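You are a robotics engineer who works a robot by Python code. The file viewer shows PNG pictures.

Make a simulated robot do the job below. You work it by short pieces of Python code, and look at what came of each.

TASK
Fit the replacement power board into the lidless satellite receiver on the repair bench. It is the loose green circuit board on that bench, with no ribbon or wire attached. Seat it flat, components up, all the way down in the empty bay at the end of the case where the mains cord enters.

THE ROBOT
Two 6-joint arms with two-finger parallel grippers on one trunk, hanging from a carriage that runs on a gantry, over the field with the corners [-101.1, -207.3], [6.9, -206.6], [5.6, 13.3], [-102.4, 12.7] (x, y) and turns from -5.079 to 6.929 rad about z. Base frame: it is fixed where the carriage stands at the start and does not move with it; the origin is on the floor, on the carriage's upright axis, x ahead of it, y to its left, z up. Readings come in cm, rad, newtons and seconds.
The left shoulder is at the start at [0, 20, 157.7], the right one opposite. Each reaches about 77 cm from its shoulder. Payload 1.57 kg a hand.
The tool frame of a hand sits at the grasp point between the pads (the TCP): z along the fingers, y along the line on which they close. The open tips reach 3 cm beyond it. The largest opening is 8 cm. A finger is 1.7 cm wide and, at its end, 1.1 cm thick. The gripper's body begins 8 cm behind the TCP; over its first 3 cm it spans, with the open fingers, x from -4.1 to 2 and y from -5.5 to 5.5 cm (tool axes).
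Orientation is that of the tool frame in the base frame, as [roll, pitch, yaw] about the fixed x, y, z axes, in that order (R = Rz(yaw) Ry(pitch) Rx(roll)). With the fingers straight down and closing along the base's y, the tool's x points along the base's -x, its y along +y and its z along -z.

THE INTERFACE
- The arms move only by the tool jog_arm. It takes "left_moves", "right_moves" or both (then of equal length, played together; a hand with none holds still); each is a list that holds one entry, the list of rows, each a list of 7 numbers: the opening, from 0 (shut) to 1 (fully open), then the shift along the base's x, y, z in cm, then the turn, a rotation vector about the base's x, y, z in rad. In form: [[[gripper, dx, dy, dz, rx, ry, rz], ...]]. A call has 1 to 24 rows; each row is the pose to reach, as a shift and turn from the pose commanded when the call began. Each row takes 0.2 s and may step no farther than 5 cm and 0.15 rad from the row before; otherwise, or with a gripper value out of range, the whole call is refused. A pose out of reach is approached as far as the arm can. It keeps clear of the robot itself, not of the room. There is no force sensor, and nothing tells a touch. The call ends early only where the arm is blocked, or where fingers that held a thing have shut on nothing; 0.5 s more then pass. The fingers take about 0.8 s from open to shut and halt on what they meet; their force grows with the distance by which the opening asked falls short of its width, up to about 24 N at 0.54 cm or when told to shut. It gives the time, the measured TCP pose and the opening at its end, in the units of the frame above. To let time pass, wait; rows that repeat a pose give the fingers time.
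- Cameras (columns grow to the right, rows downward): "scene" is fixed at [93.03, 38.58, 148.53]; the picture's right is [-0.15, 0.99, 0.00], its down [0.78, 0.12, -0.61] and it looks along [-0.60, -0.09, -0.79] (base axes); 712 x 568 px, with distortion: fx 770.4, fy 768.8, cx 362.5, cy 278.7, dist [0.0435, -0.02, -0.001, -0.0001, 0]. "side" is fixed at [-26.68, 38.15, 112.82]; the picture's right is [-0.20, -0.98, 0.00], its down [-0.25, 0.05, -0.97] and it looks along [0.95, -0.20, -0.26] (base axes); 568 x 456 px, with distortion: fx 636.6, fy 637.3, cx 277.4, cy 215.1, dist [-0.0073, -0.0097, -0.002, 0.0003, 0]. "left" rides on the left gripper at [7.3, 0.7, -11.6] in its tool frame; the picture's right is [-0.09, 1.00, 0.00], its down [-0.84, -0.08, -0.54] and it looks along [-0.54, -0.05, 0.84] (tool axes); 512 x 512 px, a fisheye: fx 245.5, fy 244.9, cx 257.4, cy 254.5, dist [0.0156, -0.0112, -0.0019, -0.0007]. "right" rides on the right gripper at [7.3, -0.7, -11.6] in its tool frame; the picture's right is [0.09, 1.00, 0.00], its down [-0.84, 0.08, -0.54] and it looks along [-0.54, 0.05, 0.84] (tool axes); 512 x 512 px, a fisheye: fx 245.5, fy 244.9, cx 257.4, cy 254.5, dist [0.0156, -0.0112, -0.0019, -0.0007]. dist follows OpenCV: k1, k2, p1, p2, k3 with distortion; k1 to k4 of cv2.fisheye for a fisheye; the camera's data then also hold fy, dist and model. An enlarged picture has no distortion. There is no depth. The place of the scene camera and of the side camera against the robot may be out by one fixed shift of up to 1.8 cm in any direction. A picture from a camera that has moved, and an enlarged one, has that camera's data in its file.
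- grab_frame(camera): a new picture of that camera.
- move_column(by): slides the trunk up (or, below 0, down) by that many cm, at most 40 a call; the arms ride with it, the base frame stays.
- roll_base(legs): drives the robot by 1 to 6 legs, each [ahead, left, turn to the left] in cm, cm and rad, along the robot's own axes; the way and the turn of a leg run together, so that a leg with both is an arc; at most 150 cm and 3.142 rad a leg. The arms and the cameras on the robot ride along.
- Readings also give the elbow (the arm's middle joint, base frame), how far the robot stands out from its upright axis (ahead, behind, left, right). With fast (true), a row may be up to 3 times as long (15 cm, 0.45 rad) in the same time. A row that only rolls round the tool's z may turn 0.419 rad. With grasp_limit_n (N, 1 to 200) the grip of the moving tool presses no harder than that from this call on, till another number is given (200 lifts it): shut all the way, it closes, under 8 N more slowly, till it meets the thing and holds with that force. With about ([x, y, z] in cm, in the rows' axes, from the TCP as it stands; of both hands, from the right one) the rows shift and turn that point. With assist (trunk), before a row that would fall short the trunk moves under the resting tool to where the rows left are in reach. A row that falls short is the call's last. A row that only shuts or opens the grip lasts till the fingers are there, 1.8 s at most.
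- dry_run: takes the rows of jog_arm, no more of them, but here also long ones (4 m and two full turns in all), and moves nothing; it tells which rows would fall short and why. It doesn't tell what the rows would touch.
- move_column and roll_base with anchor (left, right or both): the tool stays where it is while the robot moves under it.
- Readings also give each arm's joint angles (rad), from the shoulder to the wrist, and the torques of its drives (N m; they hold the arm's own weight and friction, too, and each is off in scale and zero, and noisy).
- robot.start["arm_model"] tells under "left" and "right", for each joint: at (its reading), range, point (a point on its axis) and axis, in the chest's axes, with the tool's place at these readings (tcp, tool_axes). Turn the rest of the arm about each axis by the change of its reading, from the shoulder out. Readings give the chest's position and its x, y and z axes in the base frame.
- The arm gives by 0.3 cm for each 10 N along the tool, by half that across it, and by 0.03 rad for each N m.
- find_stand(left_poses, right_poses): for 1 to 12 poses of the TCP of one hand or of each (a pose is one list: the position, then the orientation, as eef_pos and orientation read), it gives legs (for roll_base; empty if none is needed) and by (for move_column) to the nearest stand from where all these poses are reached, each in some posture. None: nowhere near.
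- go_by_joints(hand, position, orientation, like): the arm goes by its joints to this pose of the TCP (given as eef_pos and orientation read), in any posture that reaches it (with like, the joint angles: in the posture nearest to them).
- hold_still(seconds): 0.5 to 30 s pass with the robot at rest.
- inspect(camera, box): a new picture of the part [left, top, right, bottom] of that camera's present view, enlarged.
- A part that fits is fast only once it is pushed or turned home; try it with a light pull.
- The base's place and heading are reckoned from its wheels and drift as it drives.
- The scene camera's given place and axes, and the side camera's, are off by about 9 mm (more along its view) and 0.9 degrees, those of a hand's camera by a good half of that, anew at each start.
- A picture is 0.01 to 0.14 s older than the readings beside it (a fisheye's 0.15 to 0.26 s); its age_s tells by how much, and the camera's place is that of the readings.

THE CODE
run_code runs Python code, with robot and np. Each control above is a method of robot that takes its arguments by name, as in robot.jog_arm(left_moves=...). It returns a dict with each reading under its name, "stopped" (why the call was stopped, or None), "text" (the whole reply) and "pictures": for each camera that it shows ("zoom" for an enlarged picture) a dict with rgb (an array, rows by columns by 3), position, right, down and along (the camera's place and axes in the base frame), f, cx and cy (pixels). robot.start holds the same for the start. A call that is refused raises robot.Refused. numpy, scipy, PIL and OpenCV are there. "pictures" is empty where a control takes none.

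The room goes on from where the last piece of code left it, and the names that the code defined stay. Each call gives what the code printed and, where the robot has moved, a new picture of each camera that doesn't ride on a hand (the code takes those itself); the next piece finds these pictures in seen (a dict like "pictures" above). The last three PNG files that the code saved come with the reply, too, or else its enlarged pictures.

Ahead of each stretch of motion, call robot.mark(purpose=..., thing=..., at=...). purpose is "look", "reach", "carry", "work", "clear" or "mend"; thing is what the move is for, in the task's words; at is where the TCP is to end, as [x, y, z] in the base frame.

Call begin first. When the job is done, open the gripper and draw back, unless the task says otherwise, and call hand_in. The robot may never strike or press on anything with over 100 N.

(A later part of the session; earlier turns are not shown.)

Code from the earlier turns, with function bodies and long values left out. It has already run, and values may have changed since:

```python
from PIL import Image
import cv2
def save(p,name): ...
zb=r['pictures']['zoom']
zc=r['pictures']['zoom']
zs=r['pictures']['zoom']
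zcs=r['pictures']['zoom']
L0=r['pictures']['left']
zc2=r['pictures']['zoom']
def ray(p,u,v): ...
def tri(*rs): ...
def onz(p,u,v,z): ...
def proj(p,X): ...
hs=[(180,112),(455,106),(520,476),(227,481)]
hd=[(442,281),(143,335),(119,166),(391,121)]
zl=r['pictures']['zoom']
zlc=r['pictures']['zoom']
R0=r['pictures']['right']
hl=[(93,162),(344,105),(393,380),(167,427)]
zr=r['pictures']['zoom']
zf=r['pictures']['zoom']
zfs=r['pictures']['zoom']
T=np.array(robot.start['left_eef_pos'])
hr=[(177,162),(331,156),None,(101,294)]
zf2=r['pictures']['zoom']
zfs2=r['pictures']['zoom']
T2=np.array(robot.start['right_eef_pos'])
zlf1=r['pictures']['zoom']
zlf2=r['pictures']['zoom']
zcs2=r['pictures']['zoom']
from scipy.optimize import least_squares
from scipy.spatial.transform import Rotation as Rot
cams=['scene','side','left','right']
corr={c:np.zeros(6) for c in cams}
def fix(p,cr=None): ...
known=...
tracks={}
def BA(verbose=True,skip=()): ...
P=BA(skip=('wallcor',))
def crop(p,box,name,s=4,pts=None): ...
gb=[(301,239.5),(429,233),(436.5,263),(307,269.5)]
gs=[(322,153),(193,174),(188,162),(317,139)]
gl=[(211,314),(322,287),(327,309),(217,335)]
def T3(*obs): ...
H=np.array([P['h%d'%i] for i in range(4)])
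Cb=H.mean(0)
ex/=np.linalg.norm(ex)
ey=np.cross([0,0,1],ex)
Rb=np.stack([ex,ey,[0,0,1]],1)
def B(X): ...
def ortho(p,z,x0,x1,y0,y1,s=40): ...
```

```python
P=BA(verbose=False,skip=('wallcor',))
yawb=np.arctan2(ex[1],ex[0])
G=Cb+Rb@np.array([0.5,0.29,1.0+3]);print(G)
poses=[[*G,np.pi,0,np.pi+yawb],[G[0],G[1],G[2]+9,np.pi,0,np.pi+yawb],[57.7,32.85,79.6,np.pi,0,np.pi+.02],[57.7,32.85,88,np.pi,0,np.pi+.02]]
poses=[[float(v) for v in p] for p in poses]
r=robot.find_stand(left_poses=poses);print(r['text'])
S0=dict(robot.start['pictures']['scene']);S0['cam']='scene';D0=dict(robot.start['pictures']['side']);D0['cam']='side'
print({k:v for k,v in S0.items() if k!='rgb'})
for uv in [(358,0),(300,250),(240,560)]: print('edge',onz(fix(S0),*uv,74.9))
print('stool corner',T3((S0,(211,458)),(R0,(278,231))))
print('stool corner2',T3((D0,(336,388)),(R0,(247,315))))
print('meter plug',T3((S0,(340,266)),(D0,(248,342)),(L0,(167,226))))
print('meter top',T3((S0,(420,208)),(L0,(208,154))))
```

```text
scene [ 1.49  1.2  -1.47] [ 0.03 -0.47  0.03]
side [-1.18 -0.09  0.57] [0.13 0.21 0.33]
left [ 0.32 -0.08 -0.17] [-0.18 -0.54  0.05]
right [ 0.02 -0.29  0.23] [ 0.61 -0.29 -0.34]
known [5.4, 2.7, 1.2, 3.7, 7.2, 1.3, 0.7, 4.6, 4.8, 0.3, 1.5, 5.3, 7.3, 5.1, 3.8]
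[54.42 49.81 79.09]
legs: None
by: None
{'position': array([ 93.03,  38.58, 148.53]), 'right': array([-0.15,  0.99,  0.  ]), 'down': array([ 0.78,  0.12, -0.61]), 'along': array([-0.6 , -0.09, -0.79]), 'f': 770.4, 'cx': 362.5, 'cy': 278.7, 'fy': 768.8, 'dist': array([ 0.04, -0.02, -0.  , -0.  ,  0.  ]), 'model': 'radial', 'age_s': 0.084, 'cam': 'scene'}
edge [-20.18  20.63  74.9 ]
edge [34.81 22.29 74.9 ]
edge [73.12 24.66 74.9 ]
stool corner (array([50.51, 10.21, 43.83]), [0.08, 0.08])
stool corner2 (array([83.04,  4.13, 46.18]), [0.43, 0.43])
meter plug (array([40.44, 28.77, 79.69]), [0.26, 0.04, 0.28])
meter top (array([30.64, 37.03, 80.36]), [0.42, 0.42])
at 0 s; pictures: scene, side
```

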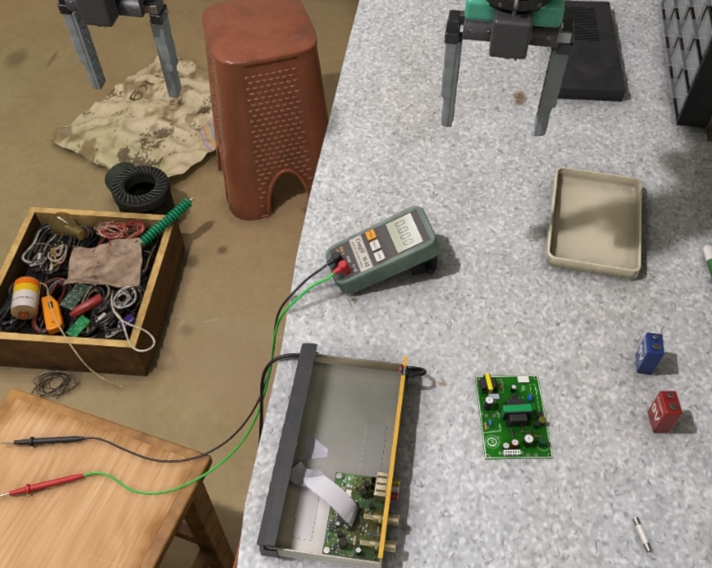

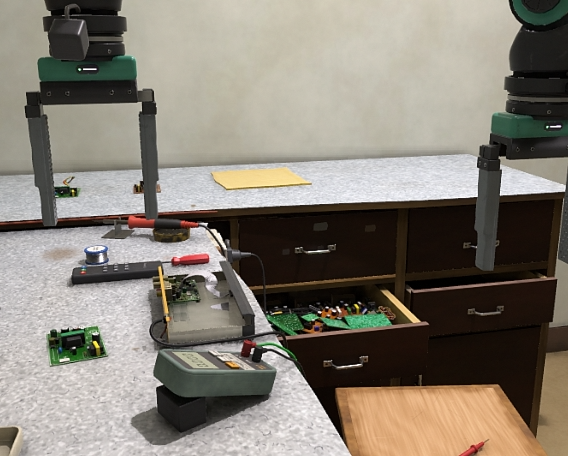

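```python
am=robot.start['arm_model']['left']
def FK(q):
    R=np.eye(3);t=np.zeros(3)
    for i in range(7):
        a=np.array(am['axis'][i]);p=np.array(am['point'][i])
        if not a.any(): continue
        Ri=Rot.from_rotvec(a/np.linalg.norm(a)*(q[i]-am['at'][i])).as_matrix()
        t=t+R@(p-Ri@p);R=R@Ri
    return R@np.array(am['tcp'])+t,R@np.array(am['tool_axes']).T
for q3 in (0.035,0.17,0.3,0.5):
    p,R=FK([0,0.96-q3,0,q3,0,-0.96,0]);print(q3,p,R[:,2])
for ps in ([poses[0]],[poses[2]],[poses[0],poses[2]]):
    print(robot.find_stand(left_poses=ps)['text'])
for d in ([0,0,-3],[0,0,-6],[0,0,-12],[0,0,4],[-5,-3,0],[1.5,1,0]):
    print(d,robot.dry_run(left_moves=[[[1,*d,0,0,0]]])['text'])
```

```text
0.035 [ 43.55  19.95 -54.28] [ 0.  0. -1.]
0.17 [ 41.21  19.95 -57.66] [ 0.  0. -1.]
0.3 [ 38.56  19.95 -60.6 ] [ 0.  0. -1.]
0.5 [ 33.79  19.95 -64.38] [ 0.  0. -1.]
legs: None
by: None
legs: None
by: None
legs: None
by: None
[0, 0, -3] left hand would fall short: row 1 (row 1: joint 5 at its end (1 is at the shoulder); short by 2.8 cm and 0.0 rad; no clear posture reaches the last pose from here; with assist the robot looks for a place from which the rows are in reach)
[0, 0, -6] left hand would fall short: row 1 (row 1: joint 5 at its end (1 is at the shoulder); short by 5.8 cm and 0.0 rad; no clear posture reaches the last pose from here; with assist the robot looks for a place from which the rows are in reach)
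[0, 0, -12] left hand would fall short: row 1 (row 1: joint 5 at its end (1 is at the shoulder); short by 11.8 cm and 0.0 rad; no clear posture reaches the last pose from here; with assist the robot looks for a place from which the rows are in reach)
[0, 0, 4] left hand would fall short: row 1 (row 1: joint 3 at its end (1 is at the shoulder); short by 3.5 cm and 0.0 rad; no clear posture reaches the last pose from here; it does with the tool turned by [0.524, 0.0, 0.0] rad about the base axes; with assist the robot looks for a place from which the rows are in reach)
[-5, -3, 0] left hand would fall short: row 1 (row 1: joint 3 at its end (1 is at the shoulder); short by 5.4 cm and 0.0 rad; no clear posture reaches the last pose from here; it does with the tool turned by [0.524, 0.0, 0.0] rad about the base axes; with assist the robot looks for a place from which the rows are in reach)
[1.5, 1, 0] left hand would fall short: row 1 (row 1: joint 5 at its end (1 is at the shoulder); short by 1.7 cm and 0.0 rad; no clear posture reaches the last pose from here; it does with the tool turned by [0.367, -0.367, 0.0] rad about the base axes; with assist the robot looks for a place from which the rows are in reach)
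at 0 s; pictures: scene, side
```

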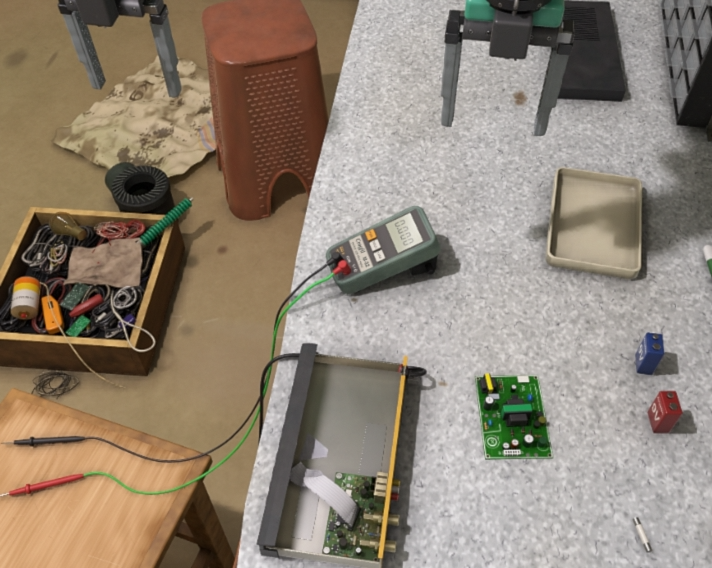

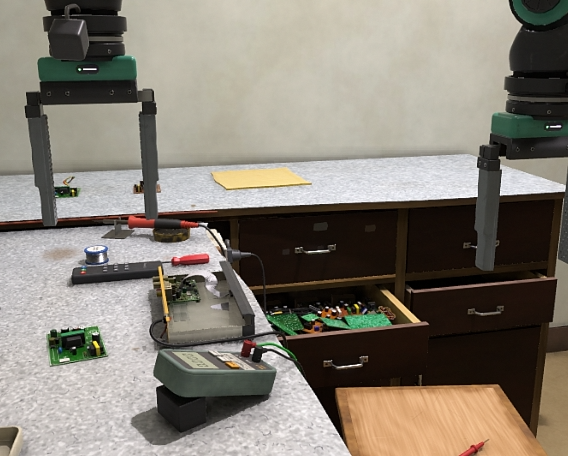

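```python
Rdown=np.diag([-1.,1,-1])
def Rtool(yaw,lean=0): return Rot.from_euler('z',yaw).as_matrix()@Rot.from_euler('y',-lean).as_matrix()@Rdown
def rpy(R): return Rot.from_matrix(R).as_euler('xyz')
for lean in (0.15,0.3,0.45,0.6):
    ps=[]
    for tip,yaw in (([54.42,49.81,76.1],yawb),([57.7,32.85,76.7],.02)):
        R=Rtool(yaw,lean);p=np.array(tip)-3*R[:,2]
        ps.append([float(v) for v in (*p,*rpy(R))])
    up=[[p[0],p[1],p[2]+6,*p[3:]] for p in ps]
    print(lean,robot.find_stand(left_poses=ps)['text'].replace('\n',' '),'|',robot.find_stand(left_poses=ps+up)['text'].replace('\n',' '))
# does a path along the shell pass?
q0=np.array(am['at']);p0,R0_=FK(q0)
for dq3 in (0,-0.1,0.15):
    rows=[]
    for t in np.linspace(0,1,11)[1:]:
        q=q0.copy();q[0]+=0.6*t;q[3]+=dq3*t;q[1]-=dq3*t;q[6]-=.6*t
        p,R=FK(q);rows.append([1,*(p-p0),*Rot.from_matrix(R@R0_.T).as_rotvec()])
    print(np.array(rows[-1]),robot.dry_run(left_moves=[np.array(rows).tolist()])['text'])
```

```text
0.15 legs: None by: None | legs: None by: None
0.3 legs: None by: None | legs: None by: None
0.45 legs: [[5.28, 13.35, 0.0], [0.0, 0.0, -1.047]] by: -20.0 | legs: None by: None
0.6 legs: [[0.0, 7.5, 0.0], [0.0, 0.0, -0.262]] by: -30.0 | legs: [[5.28, 13.35, 0.0], [0.0, 0.0, -0.524]] by: -20.0
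[  1.   -19.17  14.94   0.    -0.    -0.     0.  ] every row is in reach
[  1.   -18.54  16.6    2.47  -0.    -0.     0.  ] every row is in reach
[  1.   -20.27  12.04  -3.35  -0.    -0.     0.  ] every row is in reach
at 0 s; pictures: scene, side
```

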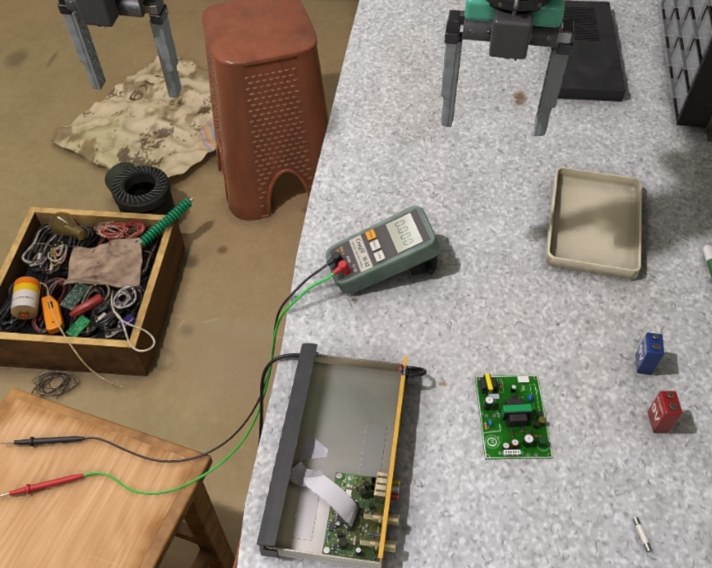

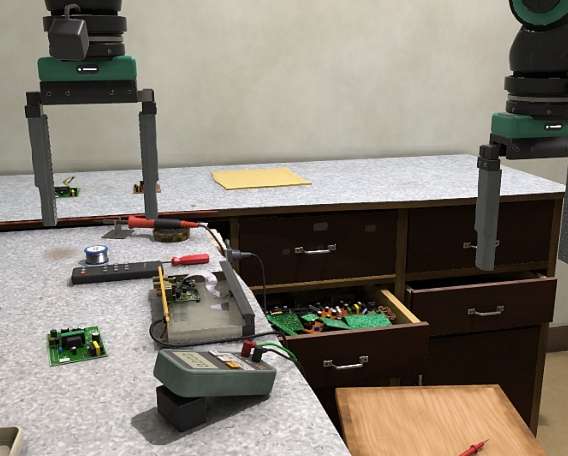

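```python
robot.mark(purpose='reach',thing='replacement power board',at=[54.4,49.8,79.1])
r=robot.roll_base(legs=[[0.0,14.2,-0.75]]);print(r['text'])
st=r
r=robot.grab_frame(camera='left');L1=r['pictures']['left'];L1['cam']='left';save(L1,'a.png')
```

```text
time: 2.5
left_eef_pos: [59.15, 22.53, 100.06]
left_orientation: [3.141, 0.0, 2.407]
left_grip_width: 8.0
left_joint angles: [0.609, 0.789, 0.0, 0.169, 0.0, -0.96, -0.609]
left_joint torques: [0.43, 10.58, 0.24, 1.73, 0.18, -0.21, -0.17]
left_elbow: [41.85, 24.68, 139.04]
right_eef_pos: [27.15, -3.48, 94.44]
right_orientation: [-3.141, -0.002, 2.406]
right_grip_width: 7.98
right_joint angles: [-0.691, 0.529, 0.0, 0.433, 0.0, -0.96, 0.693]
right_joint torques: [-0.22, 9.43, 0.33, 2.62, 0.03, -0.02, 0.01]
right_elbow: [9.85, -2.5, 133.21]
trunk travel left (down, up): [-57.7, 5.9]
robot x, y, heading: [4.63, 12.88, -0.735]
stands out: [38.8, 9.4, 49.0, 28.8]
chest position: [4.94, 12.86, 157.73]
chest axes: [[0.7414, -0.6711, 0.0], [0.6711, 0.7414, 0.0001], [-0.0001, -0.0001, 1.0]]
at 2 s; pictures: scene, side, a.png
```

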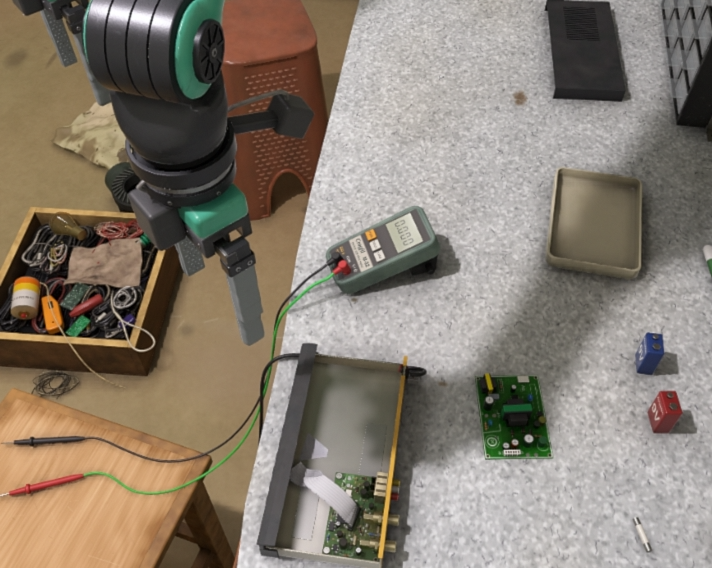

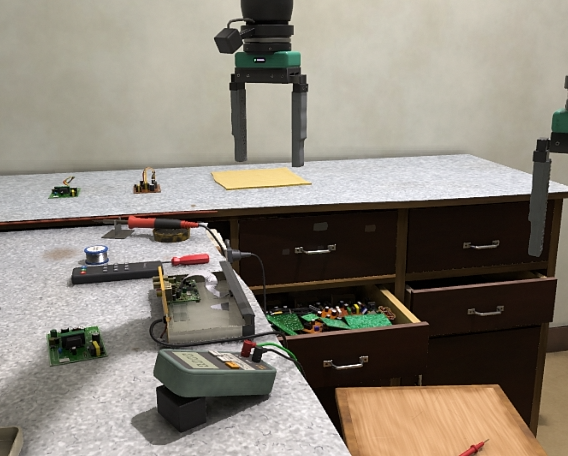

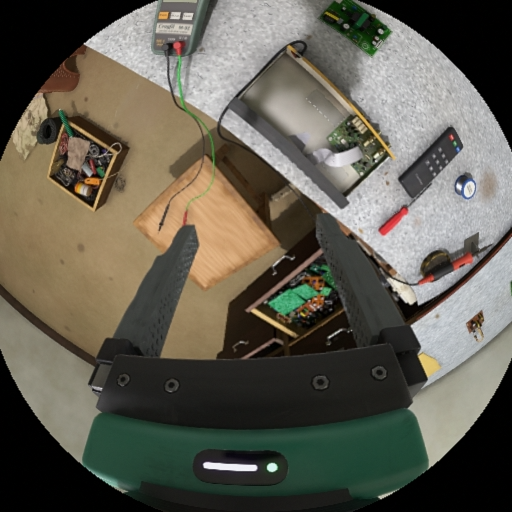

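```python
def zoom(cam,box,name=None):
    p=robot.inspect(camera=cam,box=[int(v) for v in box])['pictures']['zoom'];p['cam']=cam
    if name: save(p,name)
    return p
z1c=zoom('left',[225,35,375,185],'a.png');z1b=zoom('left',[315,0,395,80],'b.png')
for n in P: print(n,proj(fix(z1b if n[0] in 'hg' else z1c),P[n]))
```

```text
h0 [ 29.91 178.45]
h1 [96.   48.21]
h2 [174.03 166.53]
h3 [106.08 267.97]
plateA [231.42 305.46]
plateB [257.99 272.54]
trapA [228.24 395.3 ]
trapB [235.84 403.65]
trapC [187.07 407.95]
trapD [213.71 443.77]
screw [276.68 407.95]
g0 [ 97.7 174.1]
g1 [130.45 115.59]
g2 [137.48 124.46]
g3 [104.61 181.88]
at 2 s; pictures: a.png, b.png
```

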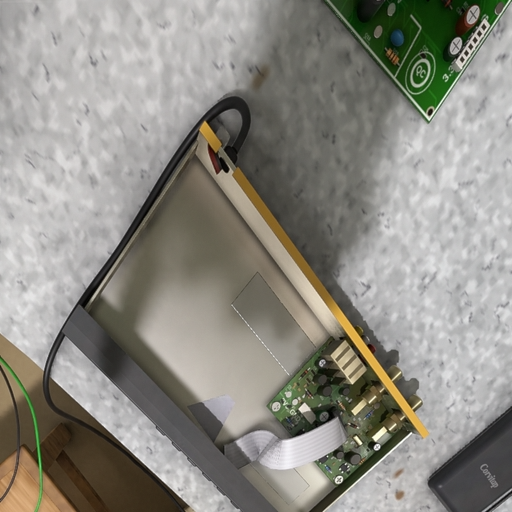

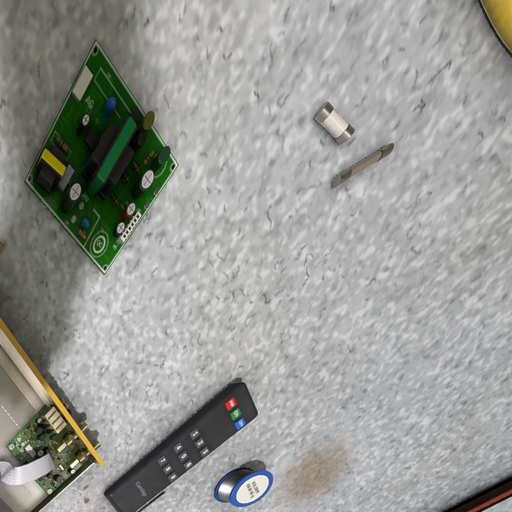

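```python
X,e=T3((zb,(239,314)),(zl,(165,334)),(z1b,(87,222)));print('blue cap',B(X),e)
head=-0.735;chest=np.array([4.95,12.87]);Rc=Rot.from_euler('z',head).as_matrix()
def qshell(q0,q3,yaw): return np.array([q0,0.9595-q3,0,q3,0,-0.9595,yaw-head-q0])
def world(q):
    p,R=FK(q);return Rc@p+[*chest,0],Rc@R
def solve_shell(xy,yaw):
    s=least_squares(lambda v:world(qshell(v[0],v[1],yaw))[0][:2]-xy,[1.0,0.2]);return qshell(*s.x,yaw)
def shell_rows(qa,qb,n,g0,g1):
    pa,Ra=world(qa);rows=[]
    for t in np.linspace(0,1,n+1)[1:]:
        s=t*t*(3-2*t);p,R=world(qa+(qb-qa)*s)
        rows.append([g0+(g1-g0)*min(1,1.5*t),*(p-pa),*Rot.from_matrix(R@Ra.T).as_rotvec()])
    return np.array(rows)
qa=np.array(am['at']);qg=solve_shell(G[:2],yawb);print(qg,world(qg)[0])
rows=shell_rows(qa,qg,11,1,0.53);print(np.linalg.norm(np.diff(rows[:,1:4],axis=0),axis=1).max(),np.abs(np.diff(rows[:,6])).max())
d=robot.dry_run(left_moves=[rows.tolist()]);print(d['text'])
if 'every row' in d['text']:
    robot.mark(purpose='reach',thing='replacement power board',at=[54.4,49.8,79.1])
    r=robot.jog_arm(left_moves=[rows.tolist()]);print(r['text'])
    if r['stopped'] is None and np.linalg.norm(np.array(r['left_eef_pos'][:2])-G[:2])<1:
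        st=robot.move_column(by=float(83.0-r['left_eef_pos'][2]));print(st['text'])
        L2=robot.grab_frame(camera='left')['pictures']['left'];L2['cam']='left';save(L2,'a.png')
        z2=zoom('left',[175,115,335,275],'b.png')
```

```text
blue cap [ 0.93 -2.55  0.54] [0.05, 0.03, 0.07]
[ 1.29  0.85  0.    0.11  0.   -0.96 -0.37] [ 54.42  49.81 -56.15]
3.847412605694816 0.12420042290442729
every row is in reach
time: 5.2
left_eef_pos: [54.38, 49.74, 101.52]
left_orientation: [3.141, 0.001, -2.962]
left_grip_width: 4.15
left_joint angles: [1.285, 0.876, 0.0, 0.047, -0.002, -0.92, -0.368]
left_joint torques: [0.23, 11.47, 0.24, 1.47, 0.07, -0.18, -0.1]
left_elbow: [40.14, 40.98, 140.99]
right_eef_pos: [27.15, -3.48, 94.44]
right_orientation: [3.141, 0.0, 2.405]
right_grip_width: 7.98
right_joint angles: [-0.691, 0.529, 0.0, 0.431, 0.0, -0.96, 0.693]
right_joint torques: [-0.3, 9.21, 0.34, 2.64, 0.02, -0.02, 0.03]
right_elbow: [10.05, -2.57, 133.18]
left joints allow a turn about the tool's z of: [2.618, -3.316]
trunk travel left (down, up): [-57.7, 5.9]
robot x, y, heading: [4.64, 12.9, -0.736]
stands out: [32.4, 9.4, 65.0, 28.8]
chest position: [4.95, 12.87, 157.73]
chest axes: [[0.7411, -0.6714, 0.0], [0.6714, 0.7411, 0.0], [0.0, 0.0, 1.0]]
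time: 8.1
left_eef_pos: [54.49, 49.65, 83.13]
left_orientation: [3.139, 0.001, -2.962]
left_grip_width: 4.15
left_joint angles: [1.285, 0.883, 0.0, 0.031, -0.003, -0.913, -0.368]
left_joint torques: [0.24, 10.8, 0.22, 1.71, 0.12, -0.23, -0.13]
left_elbow: [40.09, 41.08, 122.5]
right_eef_pos: [26.94, -3.41, 76.01]
right_orientation: [3.141, 0.0, 2.405]
right_grip_width: 7.98
right_joint angles: [-0.693, 0.527, 0.0, 0.433, 0.0, -0.96, 0.693]
right_joint torques: [-0.21, 9.22, 0.28, 2.31, 0.05, 0.08, -0.01]
right_elbow: [9.52, -2.4, 114.66]
trunk travel left (down, up): [-39.1, 24.5]
robot x, y, heading: [4.64, 12.9, -0.736]
stands out: [32.4, 9.4, 65.1, 28.8]
chest position: [4.98, 12.96, 139.17]
chest axes: [[0.7411, -0.6714, 0.0], [0.6714, 0.7411, 0.0], [0.0, 0.0, 1.0]]
at 8 s; pictures: scene, side, a.png, b.png
```

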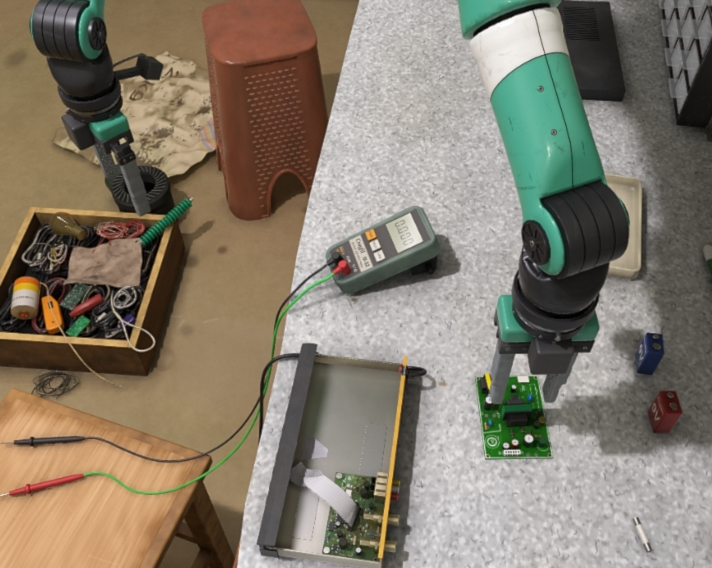

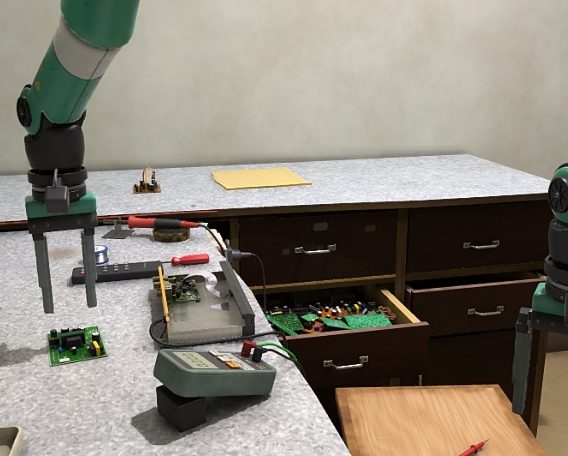

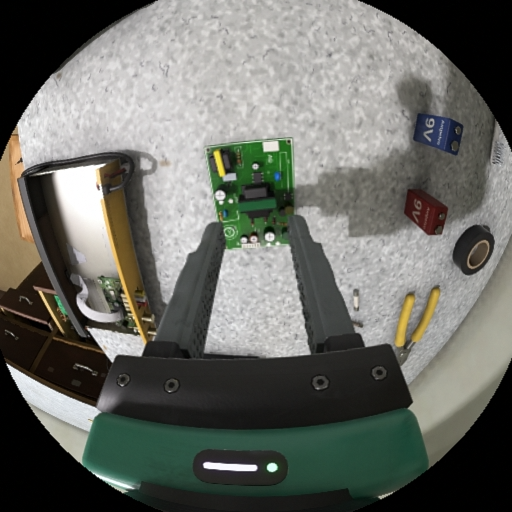

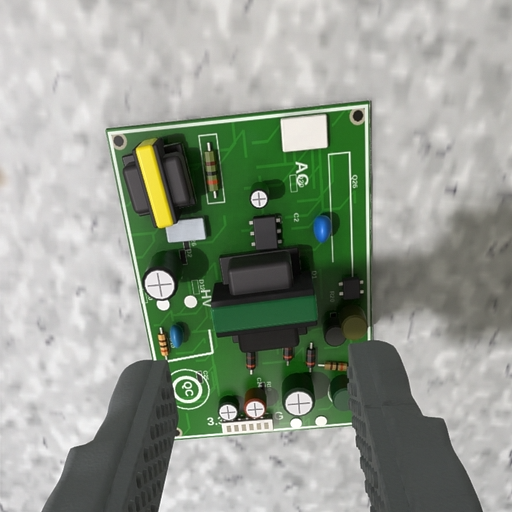

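```python
z2s=zoom('scene',[465,360,580,465],'a.png');z2d=zoom('side',[28,285,123,372],'b.png')
def tips(pos,yaw,w):
    R=Rot.from_euler('z',yaw).as_matrix()
    return {(sy,dx):np.array(pos)+R@[dx,sy*w/2,-3] for sy in(-1,1) for dx in(-.85,.85)}
for k,X in tips(st['left_eef_pos'],yawb,4.15).items(): print(k,proj(fix(z2s),X),proj(fix(z2d),X),proj(fix(z2),X))
for n in ['h0','h1','h2','h3','g0','g1','g2','g3']: print(n,proj(fix(z2s),P[n]),proj(fix(z2d),P[n]),proj(fix(z2),P[n]))
```

```text
(-1, -0.85) [235.28 160.82] [350.77 113.93] [159.22 373.89]
(-1, 0.85) [247.11 241.89] [343.34  89.43] [171.42 434.58]
(1, -0.85) [457.16 156.32] [175.75 140.03] [334.11 358.92]
(1, 0.85) [471.98 237.31] [171.41 114.6 ] [336.82 421.28]
h0 [114.14 100.85] [439.41 362.91] [110.45 149.56]
h1 [428.17  94.01] [163.56 411.33] [349.44 124.48]
h2 [503.04 516.85] [142.97 255.84] [356.42 424.09]
h3 [168.15 522.55] [392.91 214.06] [169.65 439.68]
g0 [252.44 246.56] [329.37 244.28] [203.44 316.32]
g1 [399.24 238.71] [210.59 264.35] [305.31 304.21]
g2 [407.31 273.13] [206.59 253.08] [308.53 328.88]
g3 [259.1  280.38] [325.05 232.16] [208.15 340.92]
at 8 s; pictures: a.png, b.png
```

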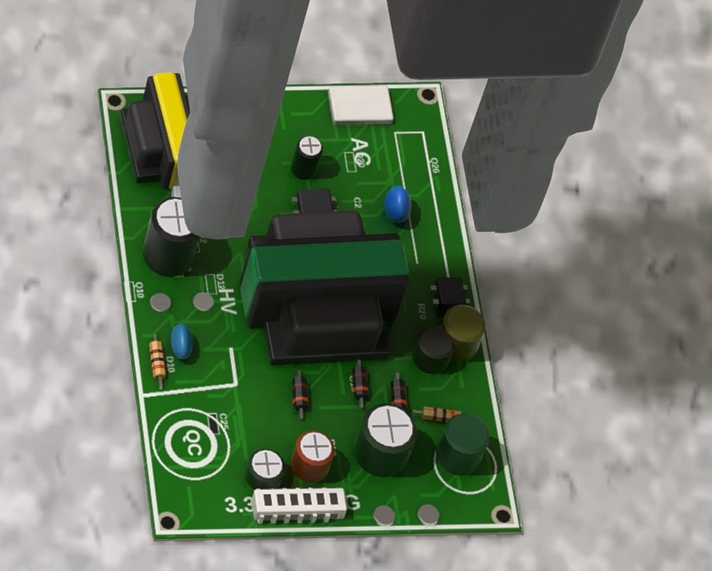

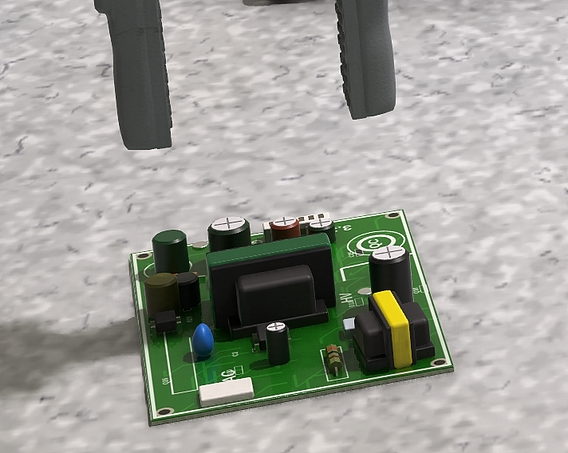

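```python
obs=[(z2s,(-1,1),(246,237)),(z2s,(1,1),(476,231)),(z2s,(1,-1),(463,156)),(z2d,(-1,-1),(352,119)),(z2d,(1,-1),(172,146))]
def f(v):
    return np.concatenate([proj(fix(p),Cb+Rb@(v[:3]+[k[1]*v[4],k[0]*v[3]/2,0]))-uv for p,k,uv in obs])
s=least_squares(f,[.5,.3,5,4.15,.85]);print('tip centre in board axes, opening, half width',s.x,s.fun)
# hand camera: shift of the camera that explains the board
bp=[(P['h0'],(119,140.5)),(P['h1'],(357,116)),(Cb+Rb@[-1.1,-2.5,1.54],(160,284.5)),(Cb+Rb@[-2.95,.42,.92],(259,199)),(Cb+Rb@[3.21,1.04,1.12],(299,403)),(Cb+Rb@[3.46,-.35,.83],(255,409))]
s2=least_squares(lambda v:np.concatenate([proj(fix(z2),X-v)-uv for X,uv in bp]),[0,0,0]);print(s2.x,s2.fun)
camoff=L0['position']-T
print('tips by hand cam',B(z2['position']+s2.x-Rb@camoff-[0,0,3]))
q=fix(z2);q['position']=q['position']+s2.x
for a,b in (((166,361),(352,119)),((349,343),(172,146))):
    X,e=tri(ray(q,*a),ray(fix(z2d),*b));print(B(X),e)
for uv in [(160,270),(160,299),(145,285),(175,284)]:
    o,d=ray(q,*uv);print('cap rim',B(o+d*(Cb[2]+1.54-o[2])/d[2]))
crop(z2,(130,230,390,400),'a.png',4)
```

```text
tip centre in board axes, opening, half width [0.42 0.19 4.93 4.27 0.8 ] [-0.62 -0.61  0.08  0.69 -0.84 -0.03 -0.8  -0.07 -0.97 -0.1 ]
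[ 0.2  -0.21  0.16] [ 0.06  0.51  0.83 -0.21 -0.05 -0.2  -0.17  0.02 -0.78 -0.07 -0.02 -0.07]
tips by hand cam [0.34 0.11 5.09]
[-0.34 -2.    4.92] [0.03, 0.03]
[-0.4   2.32  4.94] [0.02, 0.02]
cap rim [-1.5  -2.42  1.54]
cap rim [-0.68 -2.57  1.54]
cap rim [-1.12 -2.91  1.54]
cap rim [-1.07 -2.08  1.54]
at 8 s; pictures: a.png
```

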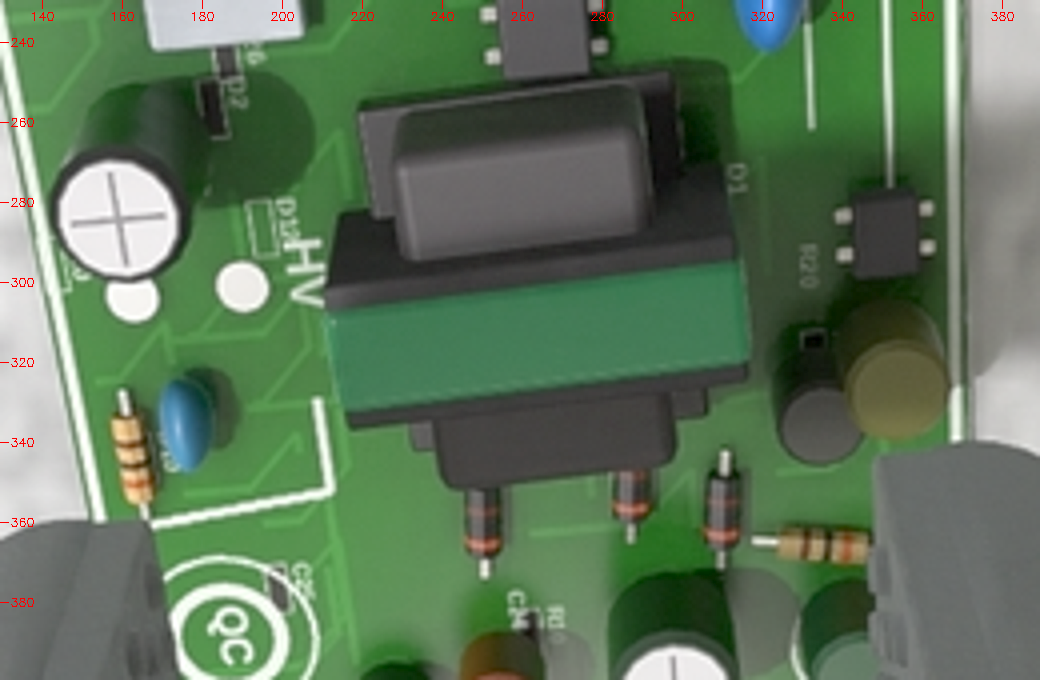

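```python
robot.mark(purpose='reach',thing='replacement power board',at=[54.4,49.7,79.1])
st=robot.move_column(by=-3.92);print(st['stopped'],st['left_eef_pos'],st['left_joint angles'],st['left_joint torques'])
z3s=zoom('scene',[465,360,580,465],'a.png');z3d=zoom('side',[28,285,123,372],'b.png');z3=zoom('left',[175,130,345,300],'c.png')
for sy in (-1,1):
    for dx in (-1,1):
        X=Cb+Rb@[.42+dx*.8,.19+sy*2.135,1.01];print(sy,dx,proj(fix(z3s),X),proj(fix(z3d),X))
```

```text
None [54.37, 49.74, 79.13] [1.285, 0.873, 0.0, 0.058, -0.003, -0.927, -0.368] [0.13, 10.76, 0.15, 1.87, 0.11, -0.26, -0.12]
-1 -1 [207.49 261.02] [363.7  263.09]
-1 1 [217.83 335.42] [356.56 237.75]
1 -1 [426.74 256.54] [185.92 292.48]
1 1 [439.75 330.86] [181.7  266.16]
at 9 s; pictures: scene, side, a.png, b.png, c.png
```

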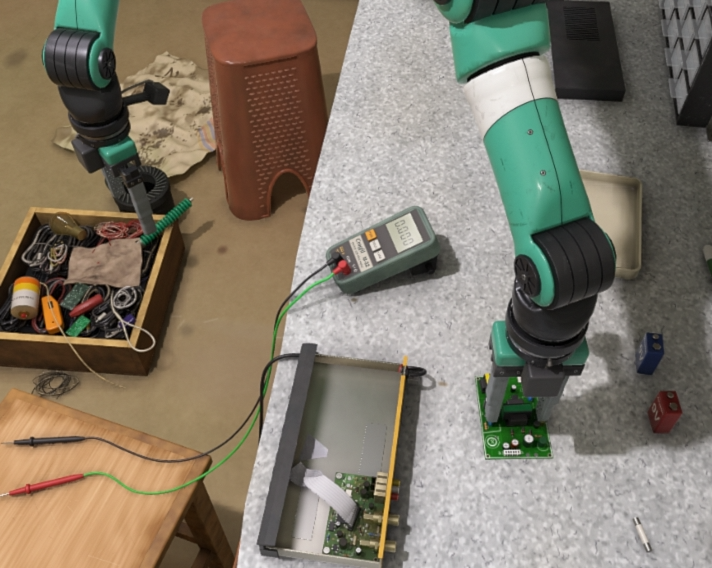

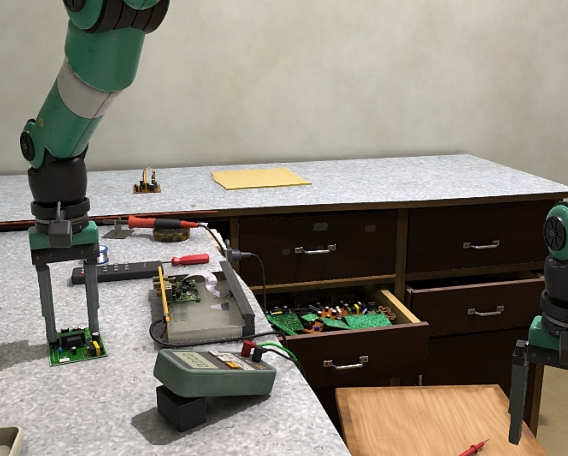

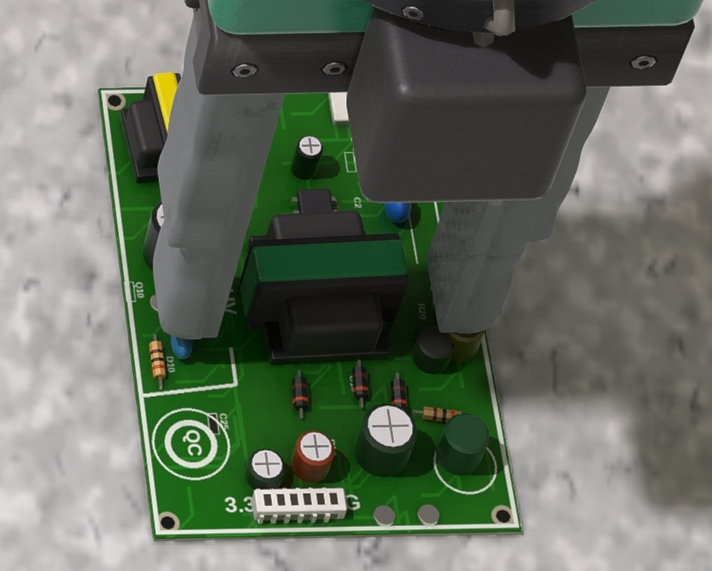

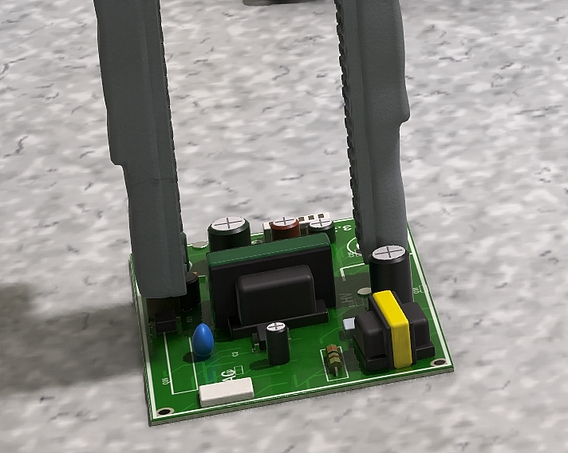

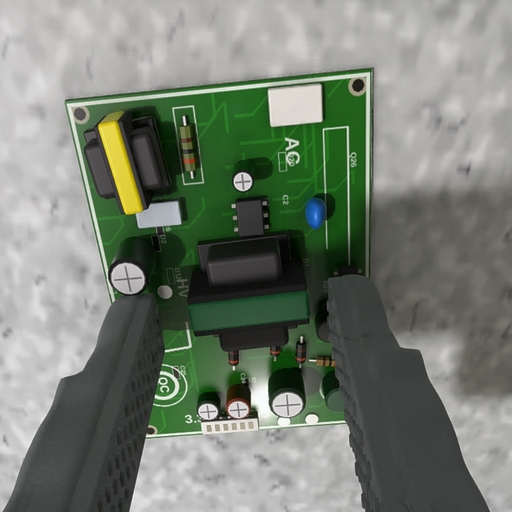

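```python
robot.mark(purpose='reach',thing='replacement power board',at=[54.4,49.7,79.1])
st=robot.jog_arm(left_moves=[[[0,0,0,0,0,0,0]]],grasp_limit_n=16)
def show(st): print(st['stopped'],st['left_eef_pos'],st['left_orientation'],st['left_grip_width'],st['left_joint angles'],st['left_joint torques'],st['chest position'])
show(st);stg=st
z4s=zoom('scene',[465,360,580,465],'a.png');z4d=zoom('side',[28,285,123,372],'b.png');z4=zoom('left',[175,130,345,300],'c.png')
```

```text
None [54.29, 49.71, 79.11] [3.139, 0.001, -2.962] 2.83 [1.285, 0.876, 0.0, 0.047, -0.003, -0.922, -0.368] [0.09, 11.45, 0.22, 1.54, 0.11, -0.19, -0.12] [5.03, 12.99, 135.3]
at 10 s; pictures: scene, side, a.png, b.png, c.png
```

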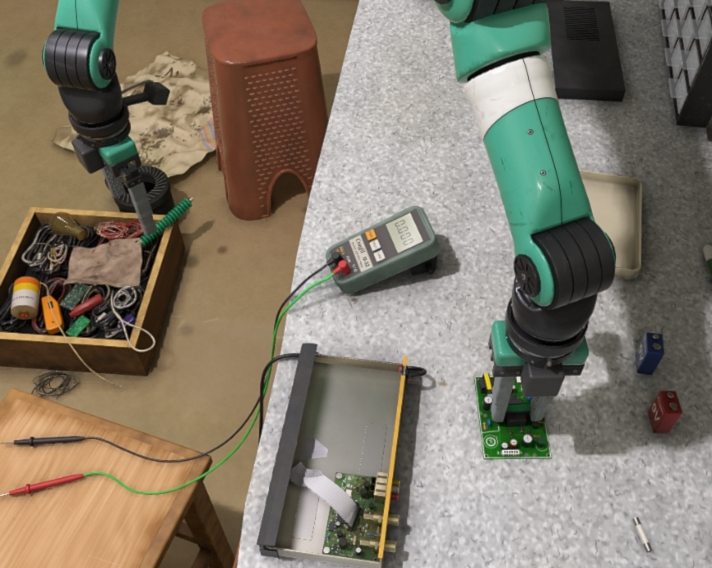

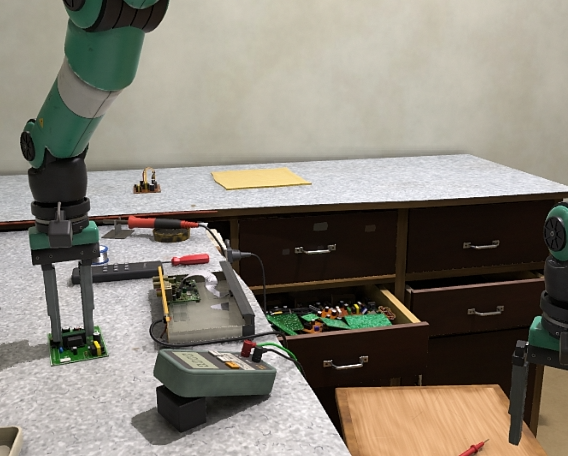

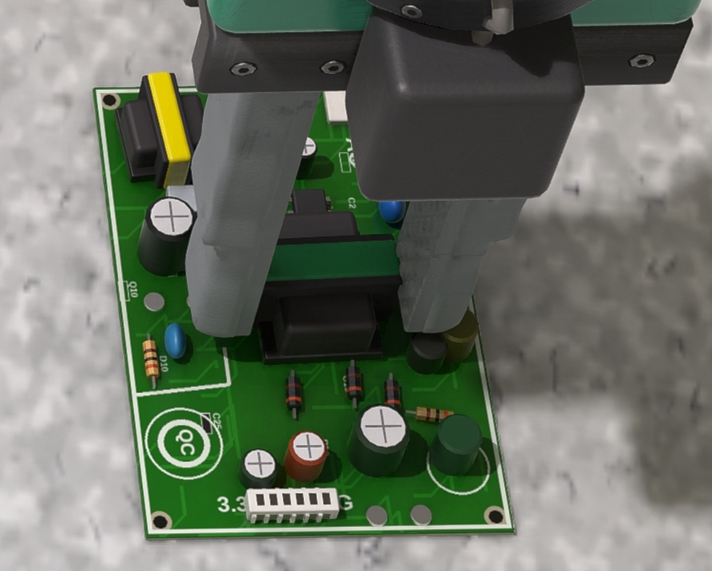

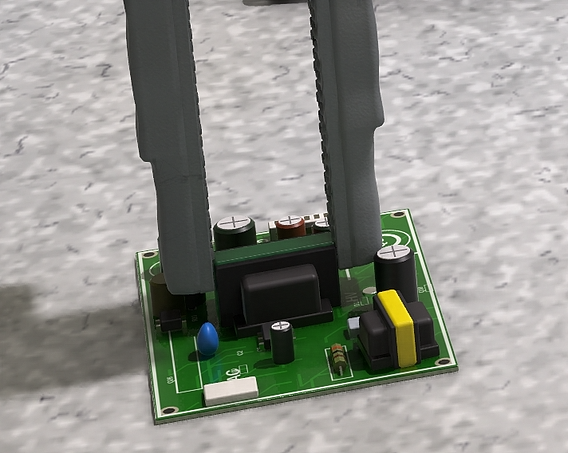

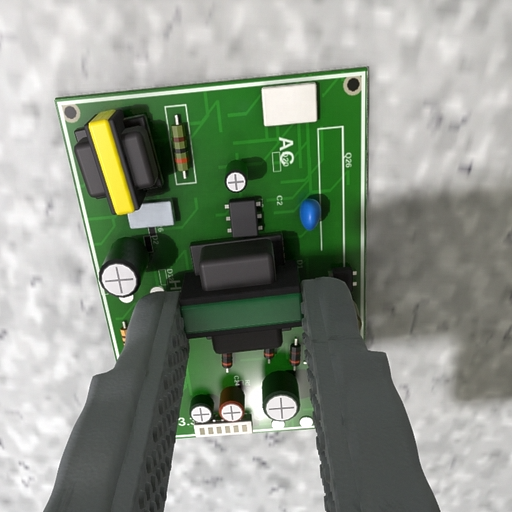

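```python
HB=np.array([B(P['h%d'%i]) for i in range(4)]);HB[:,2]=HB[:,2].mean()
def board_pose(obs,x0):
    def f(v):
        R=Rot.from_euler('xyz',v[3:]).as_matrix()
        return np.concatenate([proj(fix(p),v[:3]+R@(HB[i] if isinstance(i,int) else np.array(i)))-uv for p,i,uv in obs])
    s=least_squares(f,x0);print('pos',s.x[:3],'rpy',np.round(s.x[3:],3).tolist(),'res',np.abs(s.fun).max().round(1));return s.x
b4=board_pose([(z4s,0,(110,100)),(z4s,2,(495,516)),(z4s,3,(160,521)),(z4d,0,(444,361)),(z4d,1,(169,411)),(z4d,2,(148,255)),(z4d,3,(399,214))],[*Cb,0,0,yawb])
tcp4=np.array([54.37,49.72]);off=Rot.from_euler('z',-b4[5]).as_matrix()[:2,:2]@(tcp4-b4[:2]);print(off)
yawc=0.0186;Ct=np.array([57.2,32.6])
tgt=Ct+Rot.from_euler('z',yawc).as_matrix()[:2,:2]@off
qa=solve_shell(tcp4,yawb);qp=solve_shell(tgt,yawb+yawc-b4[5]);print(tgt,qp)
rows=shell_rows(qa,qp,10,0,0);print(rows[-1]);print(robot.dry_run(left_moves=[rows.tolist()])['text'])
robot.mark(purpose='carry',thing='replacement power board',at=[float(tgt[0]),float(tgt[1]),79.7])
st=robot.move_column(by=9.3);show(st)
z5=zoom('left',[175,130,345,300],'c.png')
```

```text
pos [53.99 49.31 75.09] rpy [-0.005, 0.003, 0.174] res 1.1
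[0.45 0.34]
[57.64 32.95] [ 0.87  0.71  0.    0.25  0.   -0.96 -0.11]
[  0.     3.27 -16.77  -3.19  -0.    -0.    -0.16]
every row is in reach
None [54.29, 49.64, 88.26] [3.141, -0.001, -2.962] 2.83 [1.285, 0.864, 0.0, 0.07, -0.002, -0.932, -0.368] [0.18, 10.94, 0.2, 1.91, 0.13, -0.18, -0.13] [4.93, 12.97, 144.65]
at 12 s; pictures: scene, side, c.png
```

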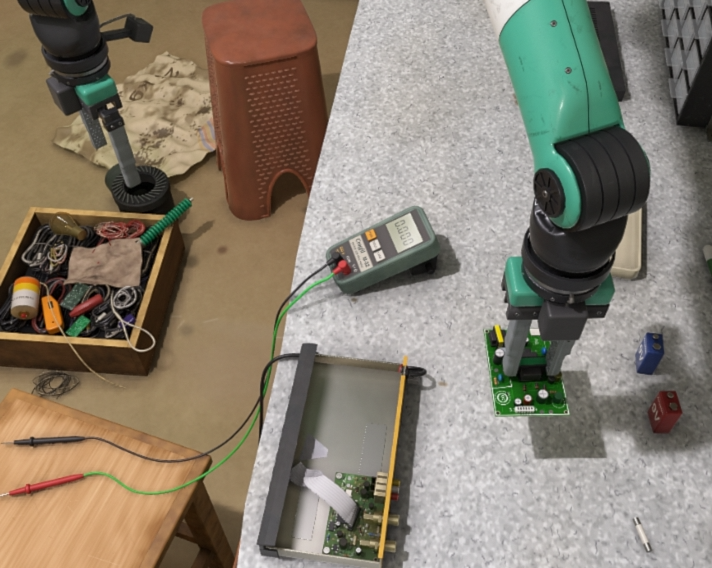

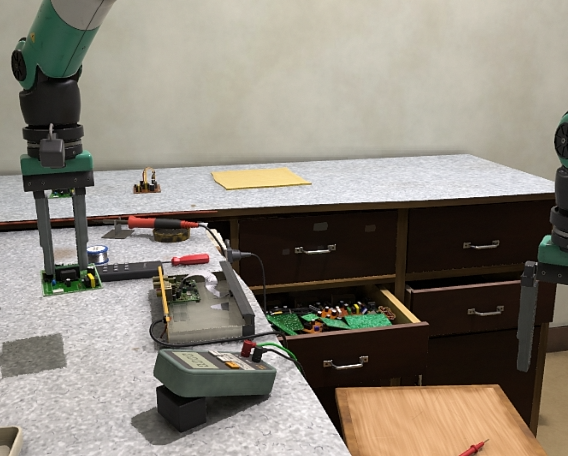

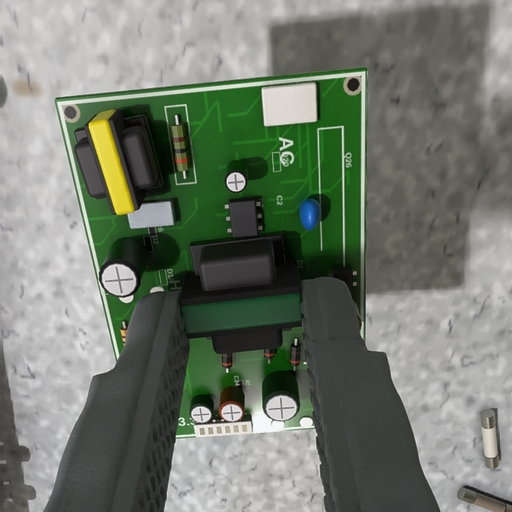

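```python
robot.mark(purpose='carry',thing='replacement power board',at=[float(tgt[0]),float(tgt[1]),79.7])
st=robot.jog_arm(left_moves=[rows.tolist()]);show(st)
z6s=zoom('scene',[270,335,440,495],'a.png');z6d=zoom('side',[140,245,265,355],'b.png');z6=zoom('left',[145,100,375,330],'c.png')
Rn=Rot.from_euler('z',yawc).as_matrix()
for i in range(4):
    X=np.array([*Ct,75.09+9.3-3.19])+Rn@HB[i];print(i,proj(fix(z6s),X),proj(fix(z6d),X))
```

```text
None [57.56, 33.08, 85.12] [3.141, 0.001, -3.117] 2.83 [0.873, 0.763, 0.0, 0.129, 0.0, -0.892, -0.113] [-0.23, 10.91, 0.21, 1.44, 0.17, -0.19, -0.12] [4.94, 12.97, 144.64]
0 [253.51  51.27] [390.85 192.05]
1 [470.81  76.55] [191.96 209.89]
2 [429.15 365.14] [170.92 112.82]
3 [196.6  335.58] [351.2   98.18]
at 14 s; pictures: scene, side, a.png, b.png, c.png
```

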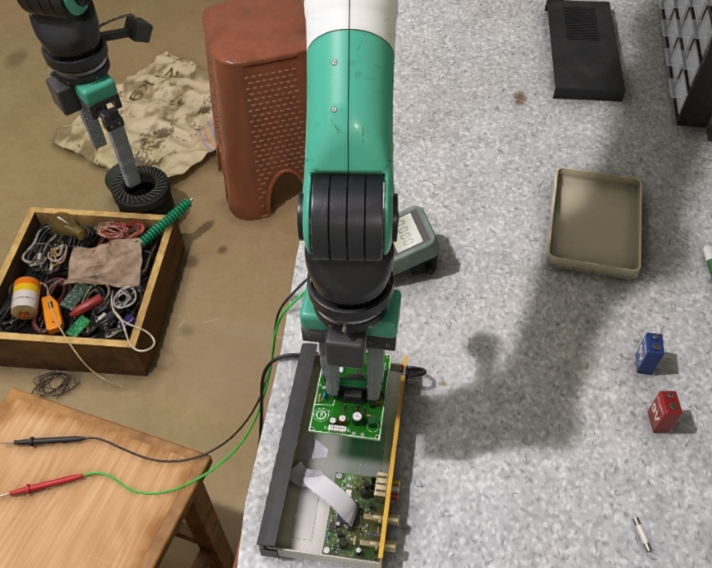

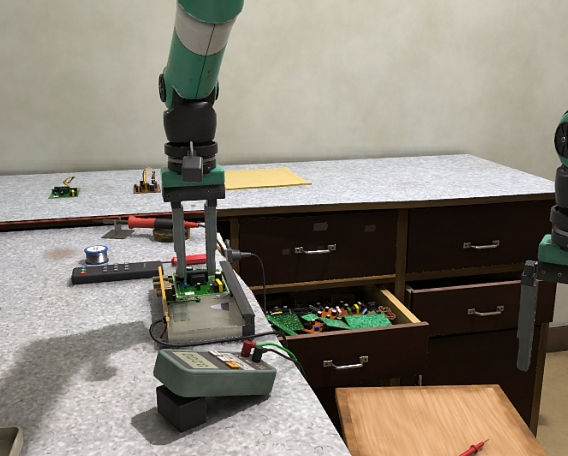

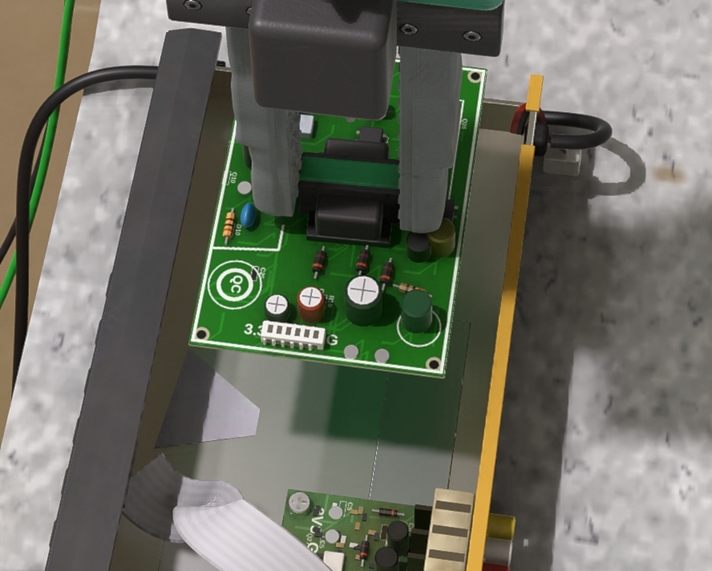

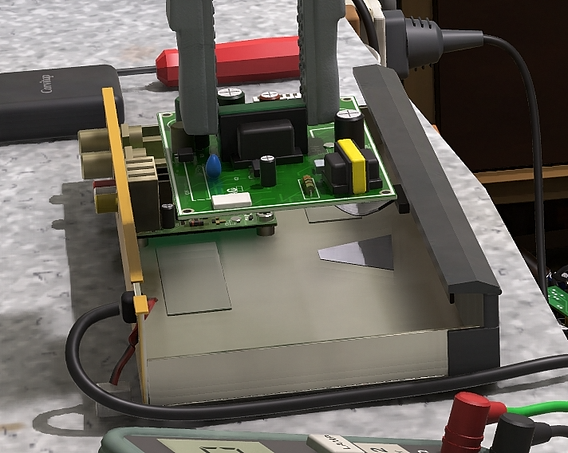

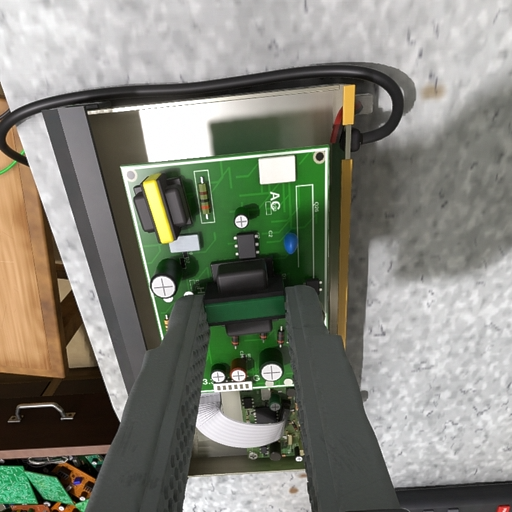

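```python
b6=board_pose([(z6s,1,(475,76)),(z6s,2,(433,364)),(z6s,3,(201,334)),(z6d,0,(386,192)),(z6d,1,(187,211)),(z6d,2,(166,113)),(z6d,3,(346,99))],[*Ct,81.2,0,0,yawc])
R6=Rot.from_euler('xyz',b6[3:]).as_matrix()
for c in ([-4.9,-3.48],[-4.9,3.48],[4.9,3.48],[4.9,-3.48]): print('corner',b6[:3]+R6@[*c,0])
print('lip near',T3((z6s,(221,32)),(z6d,(450,286)),(z6,(84,108))))
print('lip far',T3((zc,(193,518)),(zcs,(342,50))))
print('yellow notch',T3((z6s,(521,145)),(z6d,(127,281)),(z6,(343,160))))
print('red',T3((z6s,(513,128)),(z6d,(158,299)),(z6,(331,142))))
print('main corner',T3((z6s,(287,490)),(z6d,(277,221))))
print('wall foot',onz(fix(zc2),244,110,75.47),onz(fix(zc2),500,141,75.47))
print('stain on bench',T3((z6s,(668,174)),(z6,(432,92)),(zlc,(452,52)),(z1c,(260,78))))
print('board thickness',T3((z4s,(94,88)),(z4d,(458,364))))
crop(z4d,(140,340,470,440),'a.png',3)
```

```text
pos [57.16 32.74 81.21] rpy [-0.002, -0.001, 0.018] res 1.6
corner [52.32 29.17 81.22]
corner [52.2  36.13 81.2 ]
corner [62.   36.3  81.21]
corner [62.12 29.35 81.23]
lip near (array([50.65, 27.74, 78.71]), [0.09, 0.07, 0.14])
lip far (array([72.47, 28.33, 78.63]), [0.11, 0.11])
yellow notch (array([53.15, 37.42, 78.68]), [0.12, 0.42, 0.32])
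red (array([52.46, 36.86, 78.33]), [0.16, 0.06, 0.21])
main corner (array([63.62, 32.15, 76.03]), [0.01, 0.01])
wall foot [50.92 29.22 75.47] [50.8  36.74 75.47]
stain on bench (array([51.26, 41.7 , 74.89]), [0.08, 0.23, 0.09, 0.08])
board thickness (array([49.81, 45.05, 75.12]), [0.01, 0.01])
at 14 s; pictures: a.png
```

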